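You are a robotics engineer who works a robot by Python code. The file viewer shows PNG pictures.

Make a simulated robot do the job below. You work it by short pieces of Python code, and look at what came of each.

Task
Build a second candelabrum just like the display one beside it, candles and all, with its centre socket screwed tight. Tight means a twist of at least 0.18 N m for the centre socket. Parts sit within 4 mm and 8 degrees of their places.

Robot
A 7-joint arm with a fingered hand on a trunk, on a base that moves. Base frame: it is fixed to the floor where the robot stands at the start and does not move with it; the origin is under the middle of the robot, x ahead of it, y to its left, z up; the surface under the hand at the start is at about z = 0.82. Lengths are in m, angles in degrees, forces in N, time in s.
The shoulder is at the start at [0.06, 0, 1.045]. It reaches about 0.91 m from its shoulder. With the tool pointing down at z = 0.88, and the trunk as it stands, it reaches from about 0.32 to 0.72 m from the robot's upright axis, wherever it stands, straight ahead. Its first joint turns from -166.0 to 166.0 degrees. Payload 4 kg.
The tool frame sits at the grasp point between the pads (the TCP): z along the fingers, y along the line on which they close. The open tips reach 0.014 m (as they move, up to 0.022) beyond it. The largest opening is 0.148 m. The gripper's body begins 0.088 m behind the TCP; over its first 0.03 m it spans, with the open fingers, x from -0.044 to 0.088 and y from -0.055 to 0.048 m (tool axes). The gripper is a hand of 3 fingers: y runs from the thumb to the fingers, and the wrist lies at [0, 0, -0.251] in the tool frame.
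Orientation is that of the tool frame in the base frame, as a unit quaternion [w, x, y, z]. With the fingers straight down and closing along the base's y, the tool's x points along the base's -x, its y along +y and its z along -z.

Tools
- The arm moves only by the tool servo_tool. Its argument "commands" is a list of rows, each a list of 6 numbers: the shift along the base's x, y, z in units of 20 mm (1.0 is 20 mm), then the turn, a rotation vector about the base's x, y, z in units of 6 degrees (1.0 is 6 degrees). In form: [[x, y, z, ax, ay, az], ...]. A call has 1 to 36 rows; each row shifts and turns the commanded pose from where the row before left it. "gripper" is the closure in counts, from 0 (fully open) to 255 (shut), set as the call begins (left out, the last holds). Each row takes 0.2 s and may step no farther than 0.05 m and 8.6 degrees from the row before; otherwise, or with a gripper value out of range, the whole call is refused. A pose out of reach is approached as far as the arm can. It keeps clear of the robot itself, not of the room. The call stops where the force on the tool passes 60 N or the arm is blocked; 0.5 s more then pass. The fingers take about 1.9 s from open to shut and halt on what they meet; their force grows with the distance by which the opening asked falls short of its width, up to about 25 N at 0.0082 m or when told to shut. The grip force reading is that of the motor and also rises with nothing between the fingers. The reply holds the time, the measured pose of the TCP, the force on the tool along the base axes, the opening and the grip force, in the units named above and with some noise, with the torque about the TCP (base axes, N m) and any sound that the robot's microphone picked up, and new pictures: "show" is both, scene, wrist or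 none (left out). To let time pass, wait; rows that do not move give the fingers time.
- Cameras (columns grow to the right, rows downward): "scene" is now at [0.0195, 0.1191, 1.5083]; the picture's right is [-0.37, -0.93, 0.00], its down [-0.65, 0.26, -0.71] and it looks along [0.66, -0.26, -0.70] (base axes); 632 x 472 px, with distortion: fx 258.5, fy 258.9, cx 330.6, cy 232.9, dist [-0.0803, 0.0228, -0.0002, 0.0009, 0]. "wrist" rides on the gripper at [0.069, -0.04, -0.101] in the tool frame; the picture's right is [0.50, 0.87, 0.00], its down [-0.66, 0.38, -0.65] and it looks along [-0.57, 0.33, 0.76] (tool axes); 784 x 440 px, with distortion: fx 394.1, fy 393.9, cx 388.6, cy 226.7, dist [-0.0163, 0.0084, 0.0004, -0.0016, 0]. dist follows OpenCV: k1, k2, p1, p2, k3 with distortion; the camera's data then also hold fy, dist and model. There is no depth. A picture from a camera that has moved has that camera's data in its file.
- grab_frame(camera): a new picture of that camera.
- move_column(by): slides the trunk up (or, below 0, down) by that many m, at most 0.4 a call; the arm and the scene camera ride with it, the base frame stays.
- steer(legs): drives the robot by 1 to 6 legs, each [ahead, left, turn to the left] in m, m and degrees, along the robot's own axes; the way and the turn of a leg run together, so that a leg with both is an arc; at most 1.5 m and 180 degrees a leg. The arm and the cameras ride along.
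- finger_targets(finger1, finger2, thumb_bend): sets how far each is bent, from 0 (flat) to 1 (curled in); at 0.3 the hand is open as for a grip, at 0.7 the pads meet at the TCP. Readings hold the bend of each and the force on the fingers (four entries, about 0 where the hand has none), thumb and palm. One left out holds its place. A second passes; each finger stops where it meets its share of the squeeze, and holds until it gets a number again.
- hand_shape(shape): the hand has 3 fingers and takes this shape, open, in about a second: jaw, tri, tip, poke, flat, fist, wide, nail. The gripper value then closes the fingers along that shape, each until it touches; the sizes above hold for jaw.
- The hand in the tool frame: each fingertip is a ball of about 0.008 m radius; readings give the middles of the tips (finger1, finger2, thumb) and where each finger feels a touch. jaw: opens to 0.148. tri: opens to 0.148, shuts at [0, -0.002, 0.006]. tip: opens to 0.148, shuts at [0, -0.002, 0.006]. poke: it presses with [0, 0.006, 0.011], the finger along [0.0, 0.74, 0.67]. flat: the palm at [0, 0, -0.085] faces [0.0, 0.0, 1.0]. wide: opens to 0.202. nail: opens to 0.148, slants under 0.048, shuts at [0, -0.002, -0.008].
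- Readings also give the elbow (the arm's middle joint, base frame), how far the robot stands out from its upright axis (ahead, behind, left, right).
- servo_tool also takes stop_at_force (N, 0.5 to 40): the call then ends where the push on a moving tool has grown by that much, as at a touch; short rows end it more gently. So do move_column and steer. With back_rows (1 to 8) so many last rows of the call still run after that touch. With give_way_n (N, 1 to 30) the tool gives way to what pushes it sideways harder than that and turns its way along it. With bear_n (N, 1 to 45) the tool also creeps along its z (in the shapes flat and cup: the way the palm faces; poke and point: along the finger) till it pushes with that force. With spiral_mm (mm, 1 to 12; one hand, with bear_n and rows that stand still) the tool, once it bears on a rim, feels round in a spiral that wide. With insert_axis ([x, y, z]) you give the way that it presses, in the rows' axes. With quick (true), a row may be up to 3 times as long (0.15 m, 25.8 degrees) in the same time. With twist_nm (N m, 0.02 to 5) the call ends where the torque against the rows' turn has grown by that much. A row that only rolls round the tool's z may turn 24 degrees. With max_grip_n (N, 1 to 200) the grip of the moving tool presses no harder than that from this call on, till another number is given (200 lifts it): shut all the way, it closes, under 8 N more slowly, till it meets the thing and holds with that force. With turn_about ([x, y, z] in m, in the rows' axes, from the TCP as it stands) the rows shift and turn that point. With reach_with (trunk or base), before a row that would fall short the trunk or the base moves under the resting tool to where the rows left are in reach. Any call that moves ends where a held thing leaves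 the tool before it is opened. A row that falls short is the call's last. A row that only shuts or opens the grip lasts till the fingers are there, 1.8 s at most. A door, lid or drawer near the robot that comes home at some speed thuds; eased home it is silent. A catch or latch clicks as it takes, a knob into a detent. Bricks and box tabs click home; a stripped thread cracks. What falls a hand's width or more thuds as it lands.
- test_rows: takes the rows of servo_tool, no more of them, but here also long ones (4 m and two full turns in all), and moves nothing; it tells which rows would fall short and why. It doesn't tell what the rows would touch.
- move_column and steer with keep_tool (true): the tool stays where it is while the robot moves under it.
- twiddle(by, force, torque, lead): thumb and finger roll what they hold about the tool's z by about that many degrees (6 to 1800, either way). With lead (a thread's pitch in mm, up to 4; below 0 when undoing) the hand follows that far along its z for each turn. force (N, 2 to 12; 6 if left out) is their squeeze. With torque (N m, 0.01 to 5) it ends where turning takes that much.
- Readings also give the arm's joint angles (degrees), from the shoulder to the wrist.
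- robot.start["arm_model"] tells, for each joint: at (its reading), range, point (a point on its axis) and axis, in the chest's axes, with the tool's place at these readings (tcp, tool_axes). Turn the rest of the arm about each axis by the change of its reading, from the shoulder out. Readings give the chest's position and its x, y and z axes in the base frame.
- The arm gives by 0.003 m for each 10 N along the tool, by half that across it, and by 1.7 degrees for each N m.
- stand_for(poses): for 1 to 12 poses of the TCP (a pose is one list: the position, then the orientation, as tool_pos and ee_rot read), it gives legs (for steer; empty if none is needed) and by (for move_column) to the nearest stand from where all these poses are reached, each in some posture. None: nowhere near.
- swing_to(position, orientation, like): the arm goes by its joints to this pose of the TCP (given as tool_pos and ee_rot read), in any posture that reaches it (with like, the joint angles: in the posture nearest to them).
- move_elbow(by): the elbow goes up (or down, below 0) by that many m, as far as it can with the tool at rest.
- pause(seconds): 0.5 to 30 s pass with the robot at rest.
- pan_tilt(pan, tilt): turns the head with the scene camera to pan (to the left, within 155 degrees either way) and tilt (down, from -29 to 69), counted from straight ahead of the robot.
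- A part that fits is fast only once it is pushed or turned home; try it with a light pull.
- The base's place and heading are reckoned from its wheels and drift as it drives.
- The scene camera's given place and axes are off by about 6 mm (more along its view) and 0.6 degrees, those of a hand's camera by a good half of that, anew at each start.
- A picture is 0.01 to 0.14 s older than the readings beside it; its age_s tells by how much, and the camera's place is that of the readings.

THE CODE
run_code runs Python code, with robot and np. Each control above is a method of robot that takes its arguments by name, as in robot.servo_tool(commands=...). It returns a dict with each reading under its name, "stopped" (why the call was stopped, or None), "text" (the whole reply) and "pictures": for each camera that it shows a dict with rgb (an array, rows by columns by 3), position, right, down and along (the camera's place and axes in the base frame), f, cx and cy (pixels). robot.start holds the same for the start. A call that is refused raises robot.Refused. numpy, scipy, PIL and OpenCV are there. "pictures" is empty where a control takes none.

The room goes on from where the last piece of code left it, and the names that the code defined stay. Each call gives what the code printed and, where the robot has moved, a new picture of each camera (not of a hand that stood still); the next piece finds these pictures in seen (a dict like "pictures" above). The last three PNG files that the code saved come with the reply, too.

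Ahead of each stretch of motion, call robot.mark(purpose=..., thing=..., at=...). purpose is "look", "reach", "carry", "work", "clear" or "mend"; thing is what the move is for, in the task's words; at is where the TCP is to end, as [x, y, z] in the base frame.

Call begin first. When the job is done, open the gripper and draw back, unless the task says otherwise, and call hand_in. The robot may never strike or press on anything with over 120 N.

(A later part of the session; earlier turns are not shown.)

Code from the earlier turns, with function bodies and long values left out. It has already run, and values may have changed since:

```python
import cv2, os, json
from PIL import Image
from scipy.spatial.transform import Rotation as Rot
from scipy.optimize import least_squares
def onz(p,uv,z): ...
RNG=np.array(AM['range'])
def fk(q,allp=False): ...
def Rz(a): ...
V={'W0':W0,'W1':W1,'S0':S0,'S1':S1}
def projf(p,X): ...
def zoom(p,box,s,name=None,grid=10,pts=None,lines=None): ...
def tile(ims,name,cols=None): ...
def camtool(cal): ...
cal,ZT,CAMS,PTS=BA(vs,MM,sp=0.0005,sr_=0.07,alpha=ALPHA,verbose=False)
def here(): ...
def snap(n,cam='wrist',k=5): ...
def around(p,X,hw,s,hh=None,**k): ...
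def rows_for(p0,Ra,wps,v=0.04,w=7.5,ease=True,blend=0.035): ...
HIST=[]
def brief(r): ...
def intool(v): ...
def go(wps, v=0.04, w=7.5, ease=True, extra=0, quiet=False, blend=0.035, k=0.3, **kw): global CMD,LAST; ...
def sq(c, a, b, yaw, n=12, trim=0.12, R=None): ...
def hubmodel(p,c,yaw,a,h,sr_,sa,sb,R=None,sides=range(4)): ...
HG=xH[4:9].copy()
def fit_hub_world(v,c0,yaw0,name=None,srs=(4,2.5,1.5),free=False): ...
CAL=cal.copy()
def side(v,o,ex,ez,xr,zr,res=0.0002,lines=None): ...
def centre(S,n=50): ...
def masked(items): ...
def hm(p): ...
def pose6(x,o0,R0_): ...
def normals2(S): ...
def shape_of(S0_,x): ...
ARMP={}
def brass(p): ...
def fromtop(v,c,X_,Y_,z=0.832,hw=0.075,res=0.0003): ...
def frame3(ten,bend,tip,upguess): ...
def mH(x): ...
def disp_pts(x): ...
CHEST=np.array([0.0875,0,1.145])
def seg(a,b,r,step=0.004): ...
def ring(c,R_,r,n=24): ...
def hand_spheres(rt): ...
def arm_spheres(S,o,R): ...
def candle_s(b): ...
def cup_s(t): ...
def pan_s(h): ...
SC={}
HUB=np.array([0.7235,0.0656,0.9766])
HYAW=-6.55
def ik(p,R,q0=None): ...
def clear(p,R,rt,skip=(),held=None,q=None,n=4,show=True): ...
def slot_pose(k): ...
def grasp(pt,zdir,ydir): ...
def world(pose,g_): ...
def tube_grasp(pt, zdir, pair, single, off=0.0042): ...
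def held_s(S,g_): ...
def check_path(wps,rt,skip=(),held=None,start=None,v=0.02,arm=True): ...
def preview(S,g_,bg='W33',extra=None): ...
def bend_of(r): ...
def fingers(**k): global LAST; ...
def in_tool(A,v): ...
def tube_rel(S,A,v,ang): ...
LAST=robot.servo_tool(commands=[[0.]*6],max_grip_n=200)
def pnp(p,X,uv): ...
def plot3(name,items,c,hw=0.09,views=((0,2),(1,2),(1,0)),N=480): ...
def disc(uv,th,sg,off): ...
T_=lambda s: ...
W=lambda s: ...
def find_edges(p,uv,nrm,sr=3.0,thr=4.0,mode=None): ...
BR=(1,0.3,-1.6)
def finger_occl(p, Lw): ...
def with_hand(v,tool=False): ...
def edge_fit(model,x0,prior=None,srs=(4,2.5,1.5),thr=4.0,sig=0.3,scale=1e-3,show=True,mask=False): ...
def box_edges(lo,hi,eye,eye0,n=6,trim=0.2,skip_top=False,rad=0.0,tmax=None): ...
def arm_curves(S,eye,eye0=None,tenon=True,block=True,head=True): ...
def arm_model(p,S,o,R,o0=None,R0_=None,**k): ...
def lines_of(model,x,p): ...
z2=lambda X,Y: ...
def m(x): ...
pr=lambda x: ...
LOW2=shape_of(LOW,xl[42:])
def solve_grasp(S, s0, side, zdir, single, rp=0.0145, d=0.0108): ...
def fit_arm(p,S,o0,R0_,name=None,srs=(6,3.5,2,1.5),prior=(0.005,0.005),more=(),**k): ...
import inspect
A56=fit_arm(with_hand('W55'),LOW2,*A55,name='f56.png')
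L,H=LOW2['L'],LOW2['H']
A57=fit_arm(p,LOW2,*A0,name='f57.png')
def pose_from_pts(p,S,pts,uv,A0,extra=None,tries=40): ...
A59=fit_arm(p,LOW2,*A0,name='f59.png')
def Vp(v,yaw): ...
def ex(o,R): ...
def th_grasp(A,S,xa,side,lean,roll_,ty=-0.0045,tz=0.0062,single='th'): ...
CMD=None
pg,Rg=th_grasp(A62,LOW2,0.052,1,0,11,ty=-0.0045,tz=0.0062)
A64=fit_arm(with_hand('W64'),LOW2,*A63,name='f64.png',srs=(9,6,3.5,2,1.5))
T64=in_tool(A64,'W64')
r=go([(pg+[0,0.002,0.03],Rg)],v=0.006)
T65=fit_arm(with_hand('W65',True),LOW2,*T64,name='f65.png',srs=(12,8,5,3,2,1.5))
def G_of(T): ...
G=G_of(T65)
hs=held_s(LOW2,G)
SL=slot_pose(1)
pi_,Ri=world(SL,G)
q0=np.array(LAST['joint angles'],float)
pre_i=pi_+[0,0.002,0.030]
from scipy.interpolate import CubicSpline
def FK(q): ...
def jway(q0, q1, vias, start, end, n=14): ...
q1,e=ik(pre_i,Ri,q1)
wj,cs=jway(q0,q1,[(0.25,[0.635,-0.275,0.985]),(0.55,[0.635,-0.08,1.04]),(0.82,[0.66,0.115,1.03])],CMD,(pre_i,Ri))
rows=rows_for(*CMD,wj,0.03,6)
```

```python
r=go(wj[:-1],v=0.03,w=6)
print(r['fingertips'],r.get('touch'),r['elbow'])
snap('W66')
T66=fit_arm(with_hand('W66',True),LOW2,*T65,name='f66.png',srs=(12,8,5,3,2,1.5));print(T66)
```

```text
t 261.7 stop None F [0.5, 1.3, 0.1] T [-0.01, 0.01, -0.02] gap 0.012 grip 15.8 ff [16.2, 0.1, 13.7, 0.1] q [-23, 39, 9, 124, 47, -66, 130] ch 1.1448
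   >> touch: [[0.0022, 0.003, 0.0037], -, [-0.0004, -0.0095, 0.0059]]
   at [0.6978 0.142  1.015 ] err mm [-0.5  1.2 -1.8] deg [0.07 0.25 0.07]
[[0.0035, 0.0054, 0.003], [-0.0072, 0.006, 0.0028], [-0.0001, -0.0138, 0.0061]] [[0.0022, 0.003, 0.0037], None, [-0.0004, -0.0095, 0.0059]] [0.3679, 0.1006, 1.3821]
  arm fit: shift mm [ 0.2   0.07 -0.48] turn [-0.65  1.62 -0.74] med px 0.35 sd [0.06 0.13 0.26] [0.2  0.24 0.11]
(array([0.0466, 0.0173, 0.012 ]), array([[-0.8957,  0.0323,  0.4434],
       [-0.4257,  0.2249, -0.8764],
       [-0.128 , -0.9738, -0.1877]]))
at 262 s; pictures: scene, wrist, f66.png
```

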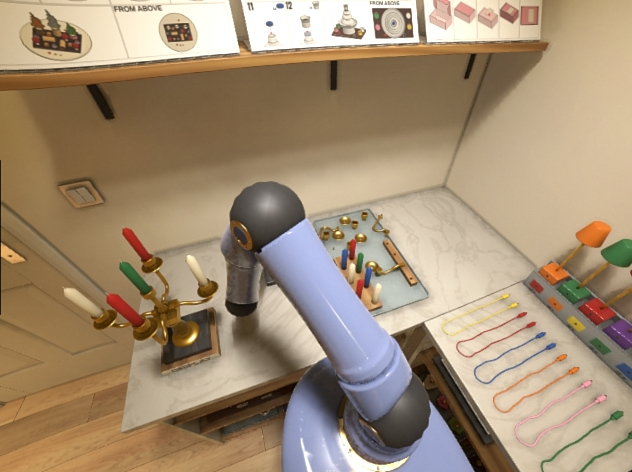

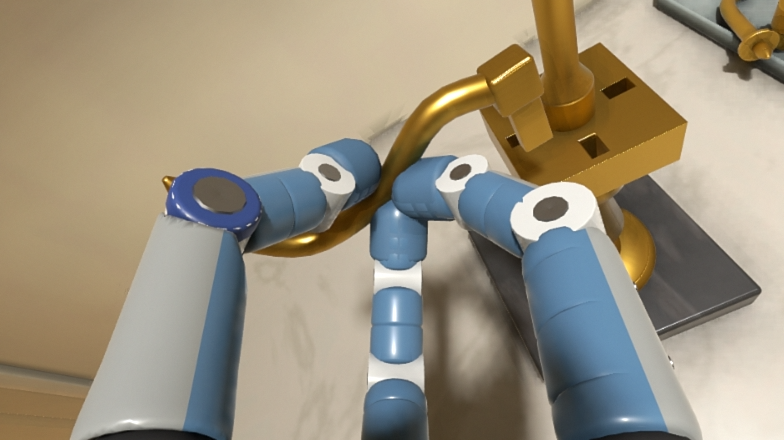

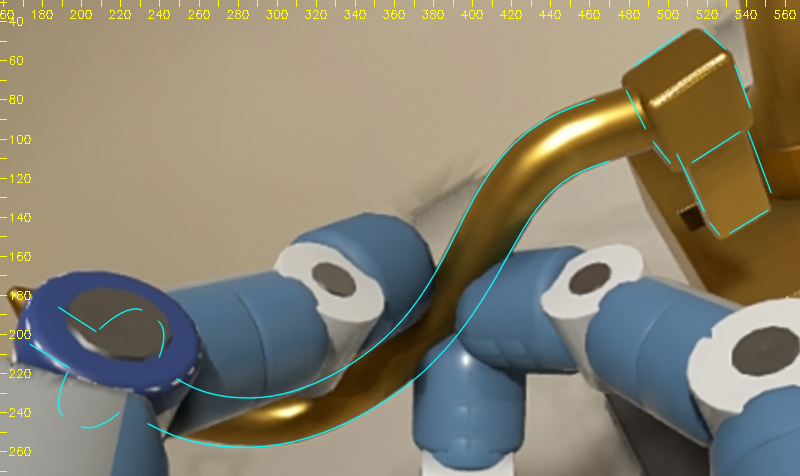

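```python
print(BR)
tile([zoom(V['W66'],(460,30,700,210),4,grid=10),zoom(V['W66'],(150,160,210,220),6,grid=10)],'z66.png')
```

```text
(1, 0.3, -1.6)
at 262 s; pictures: z66.png
```

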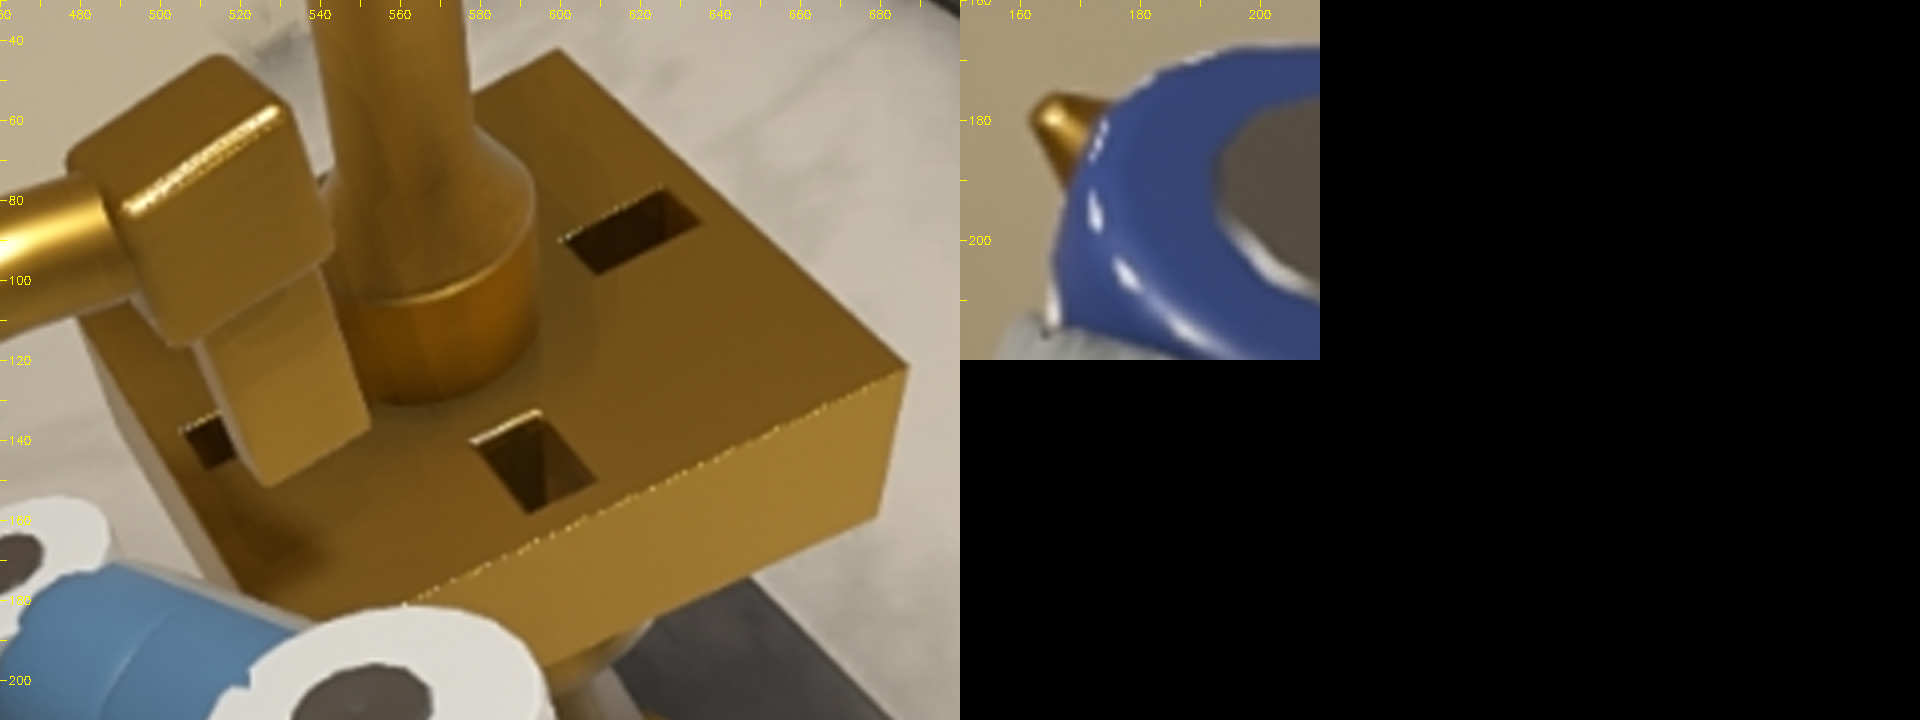

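```python
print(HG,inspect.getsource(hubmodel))
hc,hy=fit_hub_world('W66',HUB,HYAW,name='h66.png')
q=CAMS['W66']
def hubpts(c,yaw):
    R=Rz(yaw);a=HG[0];P=[[a,-a,0],[-a,-a,0]]
    for k,cs_ in ((3,[(-1,1),(1,1),(1,-1),(-1,-1)]),(2,[(-1,-1),(-1,1),(1,1),(1,-1)]),(1,[(1,-1),(1,1)])):
        P+=[Rz(90*k)@[0.0209+sx*0.0053,sy*0.0034,0] for sx,sy in cs_]
    return c+np.array(P)@R.T
uvh=np.array([(599.5,42),(687,121.5),(599.5,90),(626,77),(635,85.3),(609.5,98.7),(577.5,140),(594.5,132),(609.5,150),(592.5,158.5),(504.5,137.5),(512,147.7)])
print((projf(q,hubpts(hc,hy))-uvh).round(1).T)
print((projf(q,hubpts(HUB,HYAW))-uvh).round(1).T)
pt=intool('W66');print('pin tip',projf(pt,T66[0]+T66[1]@[L,0,H+0.018]))
```

```text
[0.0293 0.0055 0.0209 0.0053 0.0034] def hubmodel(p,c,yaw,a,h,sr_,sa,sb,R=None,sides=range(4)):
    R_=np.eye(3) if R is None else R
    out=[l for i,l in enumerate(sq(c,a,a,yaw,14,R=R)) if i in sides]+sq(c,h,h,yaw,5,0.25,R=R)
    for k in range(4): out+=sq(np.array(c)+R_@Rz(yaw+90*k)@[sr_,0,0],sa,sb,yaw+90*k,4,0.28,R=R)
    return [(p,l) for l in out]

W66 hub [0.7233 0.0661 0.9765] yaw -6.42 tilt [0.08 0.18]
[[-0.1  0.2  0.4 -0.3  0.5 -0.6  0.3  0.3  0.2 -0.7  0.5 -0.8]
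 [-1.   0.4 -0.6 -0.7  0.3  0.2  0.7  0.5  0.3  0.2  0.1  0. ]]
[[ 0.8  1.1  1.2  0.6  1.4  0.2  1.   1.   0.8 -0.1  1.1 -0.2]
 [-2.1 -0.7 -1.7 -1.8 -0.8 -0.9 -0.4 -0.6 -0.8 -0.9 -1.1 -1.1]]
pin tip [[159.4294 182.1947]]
at 262 s; pictures: h66.png
```

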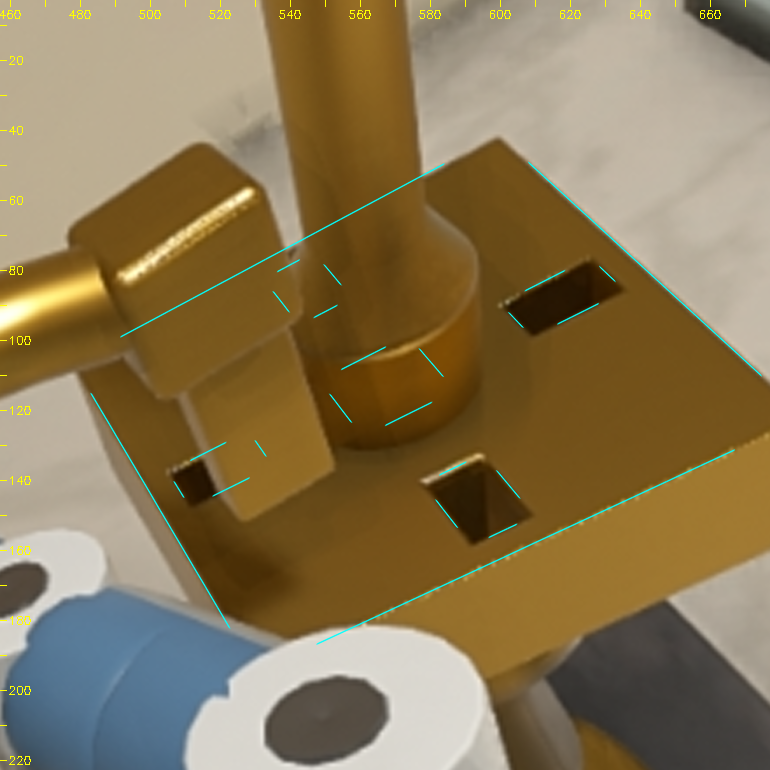

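```python
for v,A,uv in (('W55',A56,(276,2)),('W57',A57,(243,9)),('W59',A59,(194,151))):
    print(v,projf(CAMS[v],A[0]+A[1]@[L,0,H+0.018]).round(1),uv)
def fit_arm2(p,S,o0,R0_,pts=(),name=None,srs=(5,3,2,1.5),wpt=4,extra=None,**k):
    m_=lambda x:arm_model(p,S,*pose6(x,o0,R0_),o0,R0_,**k)
    def pr(x):
        o,R=pose6(x,o0,R0_);r=[x[:3]/0.005,x[3:]/0.005]+[(projf(p,o+R@np.array(a))[0]-uv)*wpt for a,uv in pts]
        if extra: r.append(extra(o,R))
        return np.concatenate(r)
    x=edge_fit(m_,np.zeros(6),prior=pr,srs=srs,show=False,sig=0.4,thr=6)
    print('  arm fit: shift mm',(x[:3]*1e3).round(2),'turn',np.degrees(x[3:]*20).round(2),'med px %.2f'%edge_fit.med,'pts',(pr(x)[6:]/wpt).round(1))
    if name:
        ls=lines_of(m_,x,p);al=np.clip(np.concatenate(ls),[0,0],[784,440]);b=(*(al.min(0)-15),*(al.max(0)+15));zoom(p,b,min(4,1100/max(b[2]-b[0],b[3]-b[1])),name,lines=ls)
    return pose6(x,o0,R0_)
ph=with_hand('W66',True)
T66b=fit_arm2(ph,LOW2,*T66,pts=[([L,0,H+0.018],np.array([163.3,176.5]))],name='f66.png');print(T66b)
for T in (T65,T66,T66b):
    c=T[0]+centre(LOW2,300)[0]@T[1].T;i=np.argmin(abs(c[:,0]));print('tube at x=0',(c[i]*1e3).round(1),'tenon tip',((T[0]+T[1]@[0,0,-0.0204])*1e3).round(2))
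```

```text
W55 [[278.6  -1.7]] (276, 2)
W57 [[244.    4.4]] (243, 9)
W59 [[187.8 149.9]] (194, 151)
  arm fit: shift mm [-0.37  1.06  2.05] turn [-1.05 -1.38  0.44] med px 0.35 pts [-0.   0.2]
(array([0.0462, 0.0183, 0.0141]), array([[-0.8891,  0.0542,  0.4544],
       [-0.4351,  0.2074, -0.8762],
       [-0.1417, -0.9768, -0.1608]]))
tube at x=0 [ 0.2 -3.5  4.8] tenon tip [37.02 34.92 16.29]
tube at x=0 [-0.1 -2.9  5.8] tenon tip [37.56 35.15 15.87]
tube at x=0 [-0.2 -2.3  7.1] tenon tip [36.97 36.21 17.37]
at 262 s; pictures: f66.png
```

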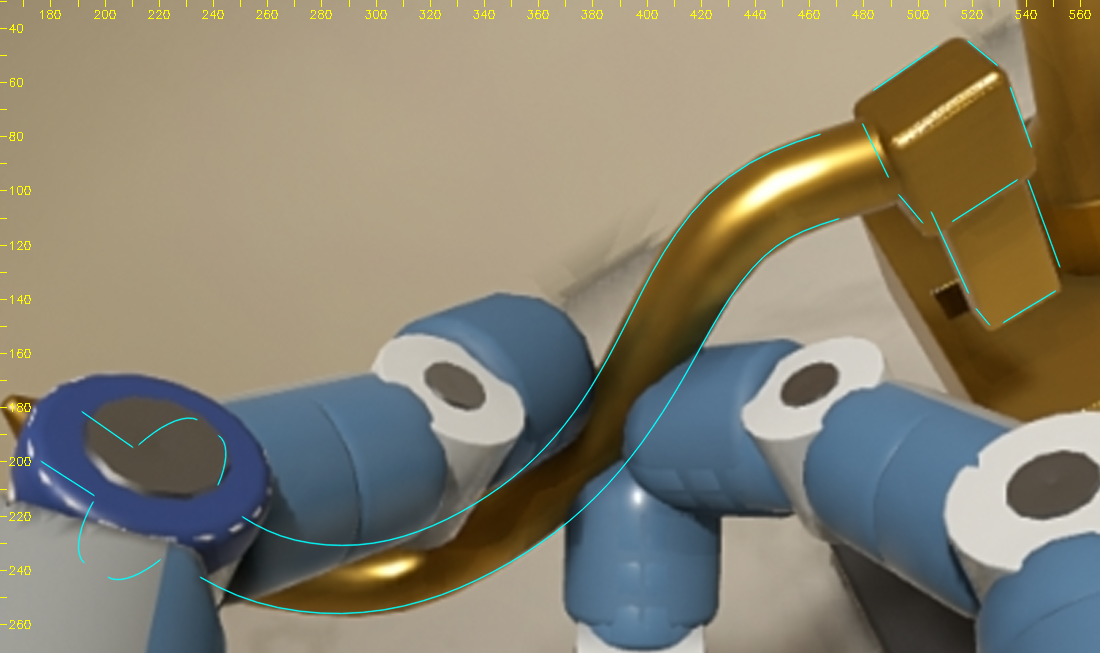

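```python
PIN=0.0164
cl3=centre(LOW2,600)[0]
def pinch(o,R,y=-0.0040,z=0.0047):
    c=o+cl3@R.T;near=np.linalg.norm(c,axis=1)<0.02;cc=c[near];i=np.argsort(cc[:,0])
    return np.array([np.interp(0.001,cc[i,0],cc[i,1])-y,np.interp(0.001,cc[i,0],cc[i,2])-z])/0.0003
for ex_ in (None,pinch):
    T=fit_arm2(ph,LOW2,*T66,pts=[([L,0,H+PIN],np.array([163.3,176.5]))],extra=ex_)
    c=T[0]+centre(LOW2,300)[0]@T[1].T;i=np.argmin(abs(c[:,0]));print('tube at x=0',(c[i]*1e3).round(1),'tenon tip',((T[0]+T[1]@[0,0,-0.0204])*1e3).round(2),np.degrees(Rot.from_matrix(T[1].T@T66[1]).as_rotvec()).round(1))
T66c=T
```

```text
arm fit: shift mm [-0.96  1.64  3.5 ] turn [-0.63 -4.09  1.86] med px 0.29 pts [-0.3  0.1]
tube at x=0 [ 0.2 -2.8  6.3] tenon tip [35.79 36.53 18.5 ] [-2.1  2.8 -3. ]
  arm fit: shift mm [-0.9   1.54  3.28] turn [-0.73 -4.03  1.81] med px 0.32 pts [-0.6  0.2  1.   1.3]
tube at x=0 [-0.2 -2.9  6.1] tenon tip [35.86 36.44 18.25] [-2.1  2.7 -2.9]
at 262 s; pictures: none, as the robot has not moved
```

```python
def mixp(A,B,t=0.5): return A[0]*(1-t)+B[0]*t,Rot.from_rotvec(Rot.from_matrix(B[1]@A[1].T).as_rotvec()*t).as_matrix()@A[1]
TT=mixp(T66,T66c,0.4)
def slot_of(c,yaw,k): R=Rz(yaw+90*k);return c+R@[0.0209,0,0],R
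CT=camtool(CAL)['position']
def hover(T,SL,back,S=LOW2):
    tip=T[0]+T[1]@[0,0,-S['tz']];R=SL[1]@T[1].T;d=R@(tip-CT);d/=np.linalg.norm(d)
    return SL[0]-R@tip-back*d,R,d
SL=slot_of(hc,hy,1)
ph_,Rh,d_=hover(TT,SL,0.006);print(ph_,d_,np.degrees(Rot.from_matrix(Rh@CMD[1].T).as_rotvec()))
hs=held_s(LOW2,G_of(TT));check_path([(ph_,Rh)],np.array([0.009,0.009,0.014]),skip=('low4',),held=hs,v=0.005)
r=go([(ph_,Rh)],v=0.012,w=3)
snap('W67')
hc2,hy2=fit_hub_world('W67',hc,hy)
q=CAMS['W67'];A=(V['W67']['tcp']+V['W67']['R']@TT[0],V['W67']['R']@TT[1])
zoom(q,(460,30,700,230),4.5,'z67.png',lines=[projf(q,l) for l in sq(slot_of(hc2,hy2,1)[0],0.0053,0.0034,hy2+90,4,0.0)])
```

```text
[0.7209 0.1395 0.9977] [ 0.6801 -0.2401 -0.6927] [ 3.2461 -6.6523 -3.7635]
   path rows 6 max reach 0.406 held/hub 4.6@5 held/socket 8.4@5 f1/hub 18.7@5 held/stem 22.4@5 wrist/display 28.2@5 f1tip/hub 31.7@5 q6 max 70 q7 135..140
t 262.8 stop None F [0.1, 0.3, -0.9] T [0.0, 0.02, 0.0] gap 0.012 grip 16.1 ff [16.2, 0.0, 13.7, 0.0] q [-24, 48, 8, 117, 47, -74, 137] ch 1.1448
   >> touch: [[0.0015, 0.0031, 0.0044], -, [-0.0001, -0.0097, 0.0064]]
   at [0.7216 0.1384 0.9983] err mm [ 0.7 -1.1  0.7] deg [-0.08 -0.09  0.01]
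W67 hub [0.7265 0.0639 0.9733] yaw -5.75 tilt [ 0.01 -0.02]
at 263 s; pictures: scene, wrist, z67.png
```

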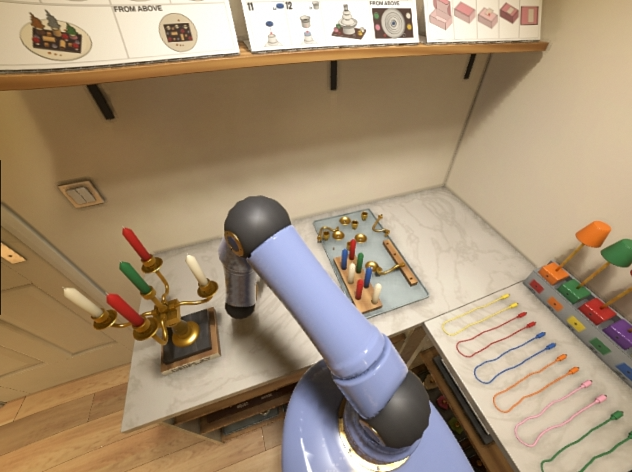

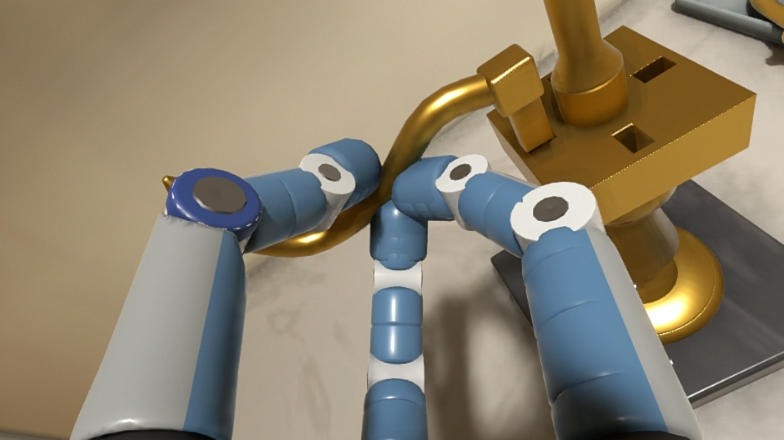

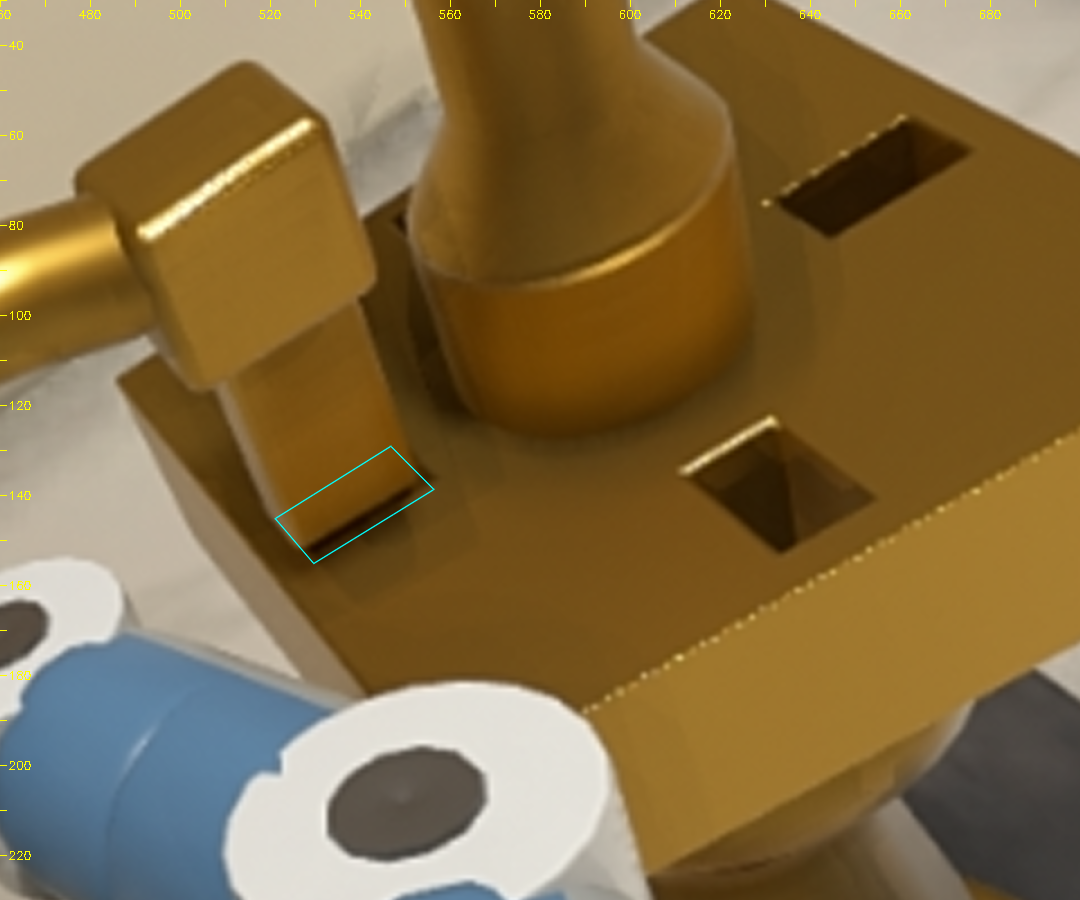

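```python
def hub_from(q,items,c0,yaw0):
    # items: (hub-frame point, pixel)
    P=np.array([a for a,b in items],float);U=np.array([b for a,b in items],float)
    s=least_squares(lambda x:(projf(q,x[:3]+P@Rz(x[3]*1e3).T)-U).ravel(),[*c0,yaw0/1e3],x_scale=1e-3)
    print('   hub',s.x[:3],'yaw %.2f'%(s.x[3]*1e3),'res',np.abs(s.fun).max().round(1));return s.x[:3],s.x[3]*1e3
def slc(k,sx,sy): return Rz(90*k)@[0.0209+sx*0.0053,sy*0.0034,0]
a=HG[0]
hc2,hy2=hub_from(q,[([a,a,0],(486,114.5)),([a,-a,0],(622.5,26)),([-a,-a,0],(755.5,94)),(slc(3,-1,1),(630.5,75.5)),(slc(3,1,1),(661,56)),(slc(3,1,-1),(675.5,63.5)),(slc(3,-1,-1),(644.5,82.5)),(slc(2,-1,-1),(611,135)),(slc(2,-1,1),(632,122.5)),(slc(2,1,1),(654.5,140)),(slc(2,1,-1),(633.5,152.5)),(slc(1,1,1),(529,153.5)),(slc(1,-1,1),(556,138.5))],hc,hy)
SL=slot_of(hc2,hy2,1);tipw=A[0]+A[1]@[0,0,-0.0204];print('tip in slot frame',(SL[1].T@(tipw-SL[0])*1e3).round(2),'turn',np.degrees(Rot.from_matrix(SL[1].T@A[1]).as_rotvec()).round(1))
dd=tipw-q['position'];dd/=np.linalg.norm(dd);t_=(SL[0][2]-tipw[2])/dd[2];print('ray hits at',(SL[1].T@(tipw+t_*dd-SL[0])*1e3).round(2),'after mm',t_*1e3)
e1_=onz(q,(527,151.3),SL[0][2]);e2_=onz(q,(552.5,137),SL[0][2]);print('near corners on plane',(SL[1].T@(e1_-SL[0])*1e3).round(2),(SL[1].T@(e2_-SL[0])*1e3).round(2))
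print(projf(q,A[0]+np.array([[0.00508,0.00275,-0.0204],[-0.00508,0.00275,-0.0204]])@A[1].T))
```

```text
hub [0.724  0.0645 0.9767] yaw -6.19 res 2.0
tip in slot frame [1.4  4.1  4.73] turn [-0.1  0.1 -0.2]
ray hits at [ 0.27 -0.71  0.  ] after mm 6.836958354381232
near corners on plane [5.44 1.93 0.  ] [-4.16  2.49  0.  ]
[[526.9118 151.894 ]
 [554.3776 135.1487]]
at 263 s; pictures: none, as the robot has not moved
```

```python
def rel(steps,**kw):
    # steps: (shift, rows[, rotvec deg]) relative to the commanded pose
    global LAST,CMD
    rows=[]
    for st in steps:
        d,n=np.array(st[0],float),st[1];w=np.array(st[2],float) if len(st)>2 else np.zeros(3)
        rows+=[[float(x) for x in np.r_[d/n/0.02,w/n/6]]]*n
    p0,R0_=here();LAST=robot.servo_tool(commands=rows,**kw);p1,R1=here()
    tot=sum(np.array(s_[0],float) for s_ in steps);w=sum(np.array(s_[2],float) if len(s_)>2 else np.zeros(3) for s_ in steps)
    if LAST['stopped'] or CMD is None or any(a in kw for a in ('bear_n','give_way_n','turn_about')): CMD=(p1,R1)
    else: CMD=(CMD[0]+tot,Rot.from_rotvec(np.radians(w)).as_matrix()@CMD[1])
    HIST.append(dict(p0=p0,R0=R0_,tgt=None,p=p1,R=R1,r={k_:x for k_,x in LAST.items() if k_!='pictures'}))
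    brief(LAST);print('   at',p1,'moved mm',((p1-p0)*1e3).round(1),'asked',(tot*1e3).round(1));return LAST
robot.mark(purpose='work',thing='low arm',at=[0.7262,0.1365,0.9730])
cor=SL[1]@[-0.00045,0.00065,0]
r=rel([(cor+0.003*dd,2),(0.0047*dd,3),([0,0,-0.004],3),([0,0,-0.018],6)],stop_at_force=2.5)
snap('W68');zoom(CAMS['W68'],(440,30,700,230),4,'z68.png')
```

```text
t 266.4 stop stopped in row 14: the force on the tool changed by as much as was asked; the commanded pose now lies on the row's line, as far along as the tool got F [-0.8, 0.9, 0.6] T [-0.08, -0.01, 0.05] gap 0.0119 grip 16.1 ff [0.0, 0.1, 15.2, 0.0] q [-23, 52, 7, 115, 46, -76, 138] ch 1.1448
   >> touch: [-, -, [0.0004, -0.0087, 0.0065]]
   >> stopped in row 14: the force on the tool changed by as much as was asked; the commanded pose now lies on the row's line, as far along as the tool got
   at [0.725  0.1378 0.9722] moved mm [  3.4  -0.6 -26.1] asked [  4.6  -2.2 -27.3]
at 266 s; pictures: scene, wrist, z68.png
```

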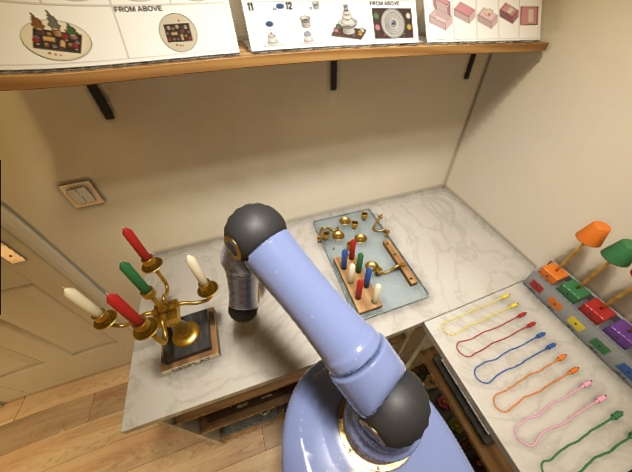

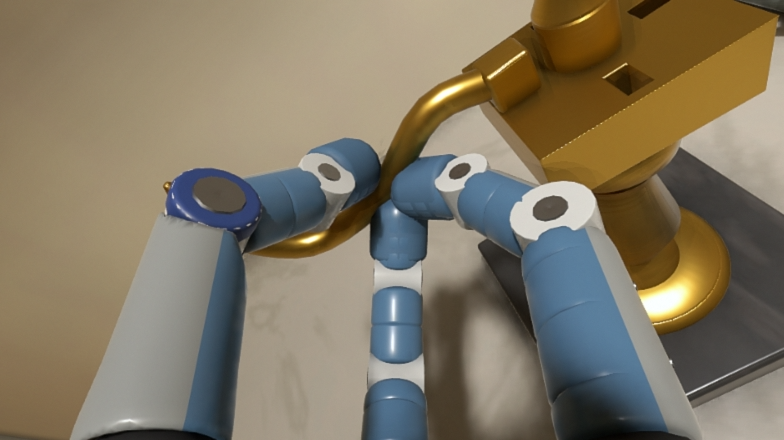

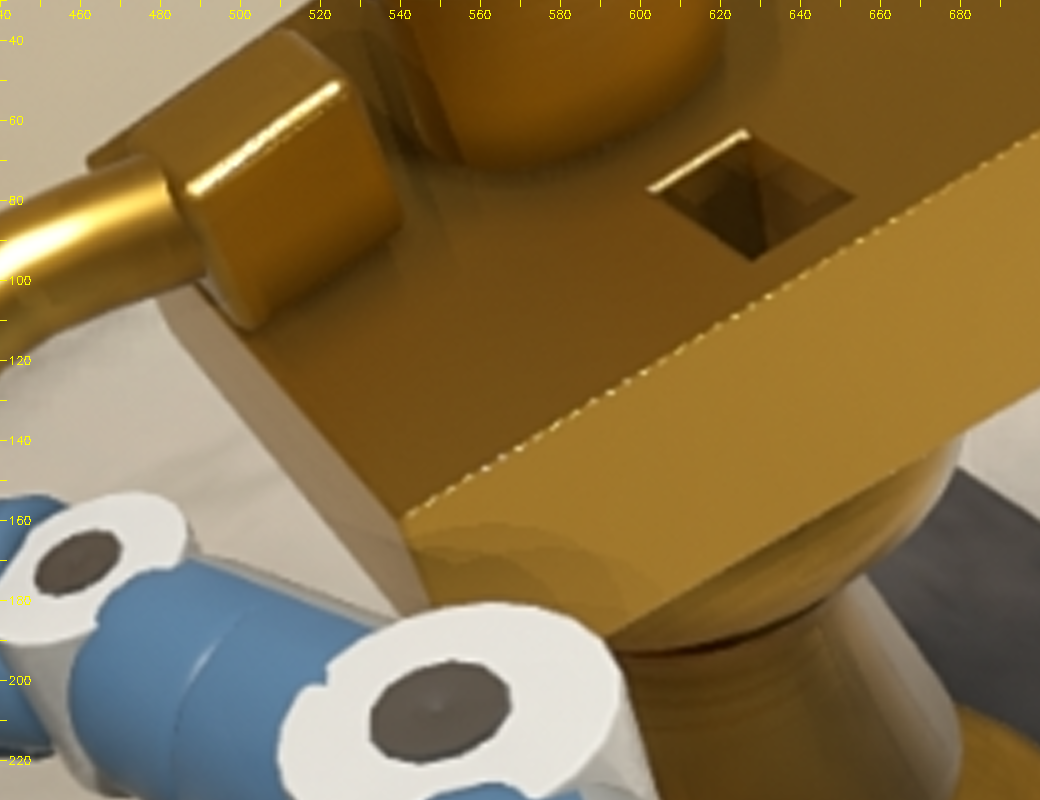

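```python
T68=fit_arm2(with_hand('W68',True),LOW2,*TT,tenon=False,srs=(8,5,3,2,1.5));A68=(V['W68']['tcp']+V['W68']['R']@T68[0],V['W68']['R']@T68[1])
print('arm in slot frame',(SL[1].T@(A68[0]-SL[0])*1e3).round(1),np.degrees(Rot.from_matrix(SL[1].T@A68[1]).as_rotvec()).round(1))
def seated(k,droop=2.5):
    c,R=slot_pose(k);return c+[0,0,0.0004],R@Rot.from_rotvec([0,np.radians(droop),0]).as_matrix()
ARMP['low4']=seated(1);SC['low4']=arm_spheres(LOW2,*ARMP['low4'])
P,R=CMD
for rt in (0.016,0.019,0.022):
    for b in (0,0.01,0.02,0.03): print(rt,b,end='');clear(P-b*R[:,2],R,rt,n=5)
def topview(name,box=(0.42,0.95,-0.45,-0.08),s=2400,extra=()):
    x0,x1,y0,y1=box;im=np.full((int((x1-x0)*s),int((y1-y0)*s),3),255,np.uint8);px=lambda x,y:(int((y1-y)*s),int((x1-x)*s))
    for k,o in list(SC.items())+list(extra):
        for b in o[np.argsort(o[:,2])]:
            g=int(np.clip((b[2]-0.82)/0.14,0,1)*255);cv2.circle(im,px(b[0],b[1]),int(b[3]*s),(255,0,0) if k=='hand' else (g,150,255-g),1)
    for k,o in SC.items(): cv2.putText(im,k,px(*o[:,:2].mean(0)),0,0.5,(0,0,0),1)
    Image.fromarray(im).save(name)
topview('top.png')
```

```text
arm fit: shift mm [ 1.18 -2.75 -1.56] turn [ 2.08  2.62 -2.47] med px 0.27 pts []
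arm in slot frame [1.6 1.6 2.1] [-2.8  3.1 -1.1]
0.016 0   reach 0.416  f2tip/low4 -2.2 f1tip/low4 -2.2 f1/hub -1.0 thtip/low4 0.3 f2/low4 0.8
0.016 0.01   reach 0.409  f2tip/low4 1.3 f1tip/low4 2.2 f1/hub 3.5 thtip/low4 3.8 f2/low4 6.1
0.016 0.02   reach 0.402  f2tip/low4 9.0 f1tip/low4 10.2 f1/hub 10.8 thtip/low4 11.1 f2/low4 14.0
0.016 0.03   reach 0.395  f2tip/low4 18.0 f1/hub 18.1 f1tip/low4 19.4 thtip/low4 19.9 f1tip/hub 22.3
0.019 0   reach 0.416  f1/hub -3.3 f1tip/low4 -0.3 f2tip/low4 -0.2 f2/low4 2.7 f1/low4 2.7
0.019 0.01   reach 0.409  f1/hub 1.5 f2tip/low4 2.8 f1tip/low4 3.6 thtip/low4 6.3 f2/low4 7.5
0.019 0.02   reach 0.402  f1/hub 9.3 f2tip/low4 9.9 f1tip/low4 11.2 thtip/low4 12.9 f2/low4 15.0
0.019 0.03   reach 0.395  f1/hub 16.0 f2tip/low4 18.6 f1tip/hub 19.5 f1tip/low4 20.1 thtip/low4 21.2
0.022 0   reach 0.416  f1/hub -5.4 f1tip/low4 1.5 f2tip/low4 1.9 f1/low4 4.3 f2/low4 4.7
0.022 0.01   reach 0.409  f1/hub -0.3 f2tip/low4 4.5 f1tip/low4 5.1 thtip/low4 8.9 f2/low4 9.1
0.022 0.02   reach 0.402  f1/hub 7.3 f2tip/low4 11.0 f1tip/low4 12.3 f1tip/hub 14.3 thtip/low4 14.9
0.022 0.03   reach 0.395  f1/hub 13.9 f1tip/hub 16.8 f2tip/low4 19.4 f1tip/low4 20.9 thtip/low4 22.8
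at 266 s; pictures: top.png
```

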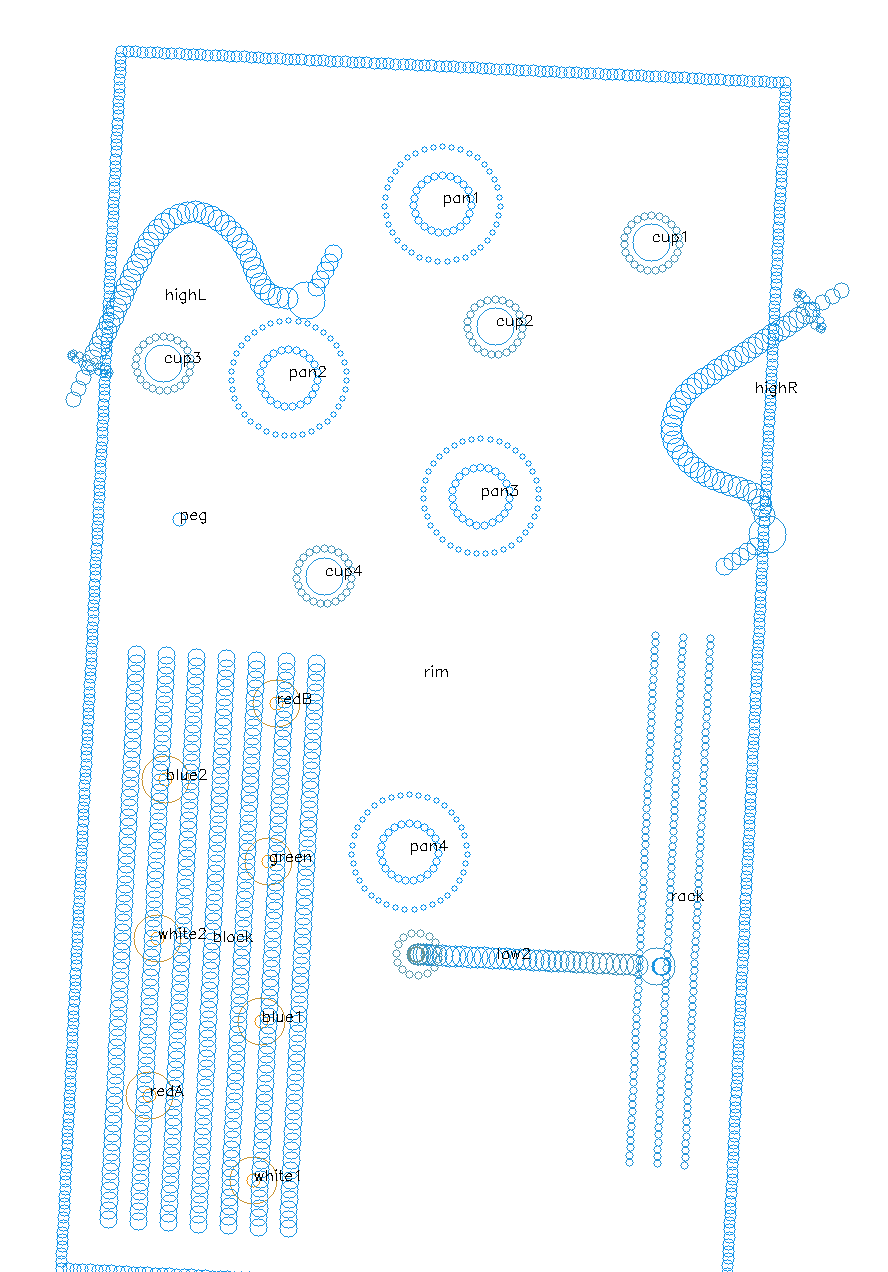

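```python
ims=[around(CAMS[v],np.array([[0.595,-0.2506,0.83]]),70,4.5) for v in ('W62','W63','W65')]
tile(ims,'pan.png')
best=[]
for v in V:
    if v in CAMS and v[0]=='W':
        q=CAMS[v]
        for n,c in (('pan1',(0.865,-0.2644)),('pan2',(0.7925,-0.2004)),('pan3',(0.7431,-0.2804)),('pan4',(0.6181,-0.2553))):
            X=np.r_[c,0.828];d=X-q['position'];dist=np.linalg.norm(d)
            if d@q['along']>0.05 and dist<0.26:
                u=projf(q,X)[0]
                if 30<u[0]<750 and 20<u[1]<420: best.append((v,n,round(dist,3),round(np.degrees(np.arcsin(-d[2]/dist))),u.round()))
for b in best: print(b)
```

```text
('W6', 'pan3', np.float64(0.256), 40, array([545., 262.]))
('W6', 'pan4', np.float64(0.183), 64, array([550.,  46.]))
('W7', 'pan3', np.float64(0.256), 41, array([539., 261.]))
('W7', 'pan4', np.float64(0.184), 65, array([540.,  45.]))
('W22', 'pan4', np.float64(0.255), 28, array([280., 369.]))
('W23', 'pan4', np.float64(0.254), 28, array([283., 371.]))
('W31', 'pan2', np.float64(0.246), 52, array([344., 201.]))
('W31', 'pan3', np.float64(0.258), 49, array([184., 164.]))
('W44', 'pan3', np.float64(0.228), 47, array([488., 250.]))
('W45', 'pan3', np.float64(0.194), 50, array([326., 333.]))
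('W45', 'pan4', np.float64(0.172), 60, array([625., 279.]))
('W46', 'pan3', np.float64(0.194), 50, array([327., 333.]))
('W46', 'pan4', np.float64(0.172), 60, array([626., 279.]))
('W47', 'pan3', np.float64(0.194), 50, array([326., 332.]))
('W47', 'pan4', np.float64(0.172), 60, array([625., 278.]))
('W48', 'pan3', np.float64(0.196), 49, array([318., 336.]))
('W48', 'pan4', np.float64(0.171), 61, array([613., 283.]))
('W49', 'pan3', np.float64(0.219), 55, array([339., 304.]))
('W49', 'pan4', np.float64(0.197), 65, array([593., 252.]))
('W50', 'pan3', np.float64(0.235), 35, array([331., 290.]))
('W50', 'pan4', np.float64(0.206), 41, array([564., 250.]))
('W51', 'pan3', np.float64(0.235), 35, array([331., 290.]))
('W51', 'pan4', np.float64(0.206), 41, array([564., 250.]))
('W52', 'pan3', np.float64(0.235), 35, array([330., 290.]))
('W52', 'pan4', np.float64(0.206), 41, array([563., 250.]))
('W53', 'pan3', np.float64(0.257), 45, array([393., 256.]))
('W53', 'pan4', np.float64(0.22), 56, array([566., 121.]))
('W54', 'pan4', np.float64(0.192), 55, array([221., 166.]))
('W55', 'pan4', np.float64(0.16), 46, array([187., 223.]))
('W56', 'pan4', np.float64(0.16), 46, array([189., 223.]))
('W57', 'pan4', np.float64(0.16), 46, array([189., 223.]))
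('W58', 'pan4', np.float64(0.2), 56, array([211., 150.]))
('W59', 'pan4', np.float64(0.2), 56, array([211., 150.]))
('W60', 'pan4', np.float64(0.195), 45, array([179., 233.]))
('W61', 'pan4', np.float64(0.195), 45, array([179., 233.]))
('W62', 'pan4', np.float64(0.178), 63, array([244., 218.]))
('W63', 'pan4', np.float64(0.156), 57, array([222., 280.]))
('W64', 'pan4', np.float64(0.156), 57, array([222., 280.]))
('W65', 'pan4', np.float64(0.181), 62, array([229., 239.]))
at 266 s; pictures: pan.png
```

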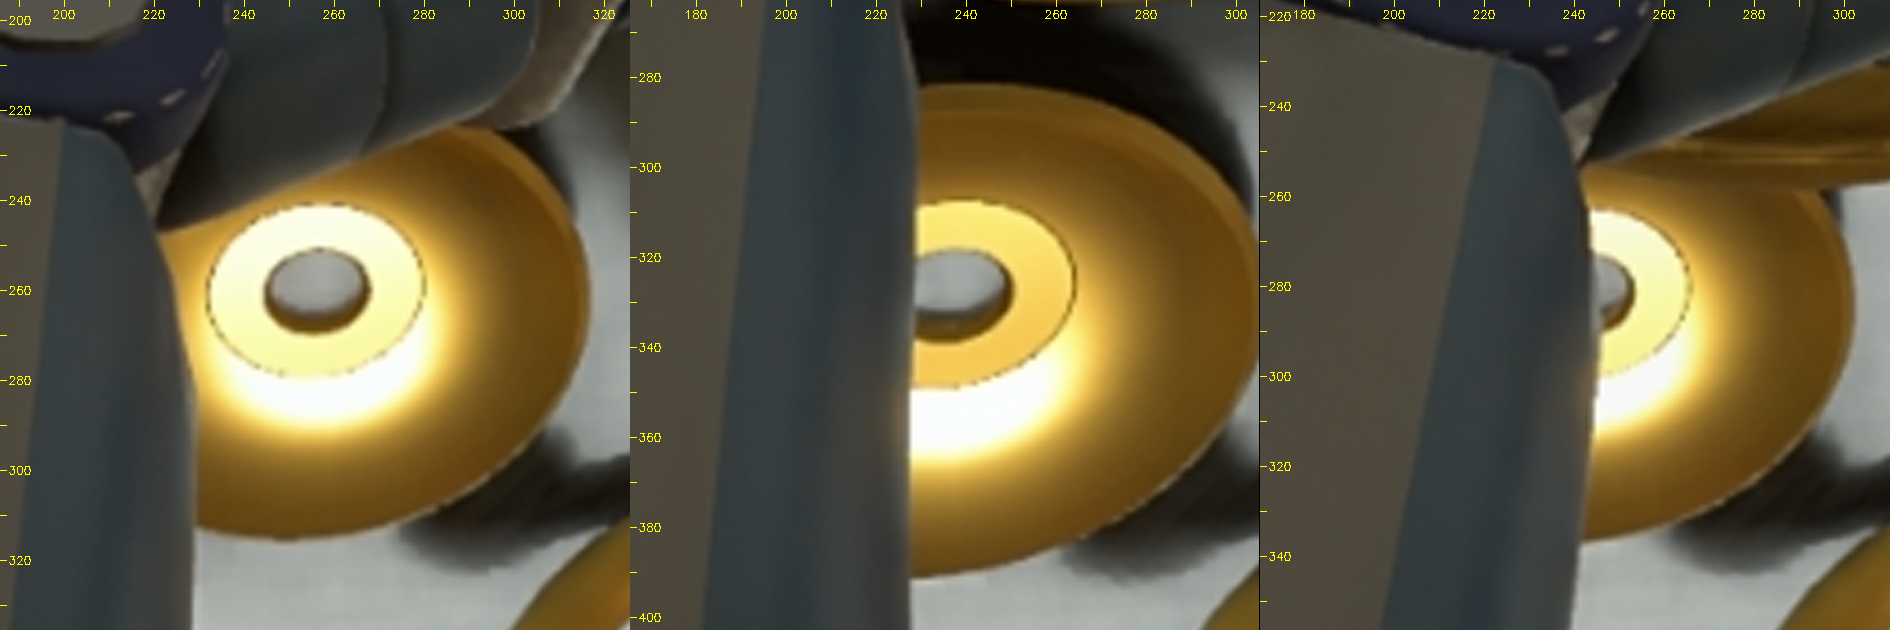

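```python
ims=[around(CAMS[v],np.array([[0.7431,-0.2804,0.83]]),65,4.5,grid=10) for v in ('W44','W45','W50','W6','W31')]+[around(CAMS['W22'],np.array([[0.6181,-0.2553,0.83]]),65,4.5)]
tile(ims,'pan.png',3)
```

```text
at 266 s; pictures: pan.png
```

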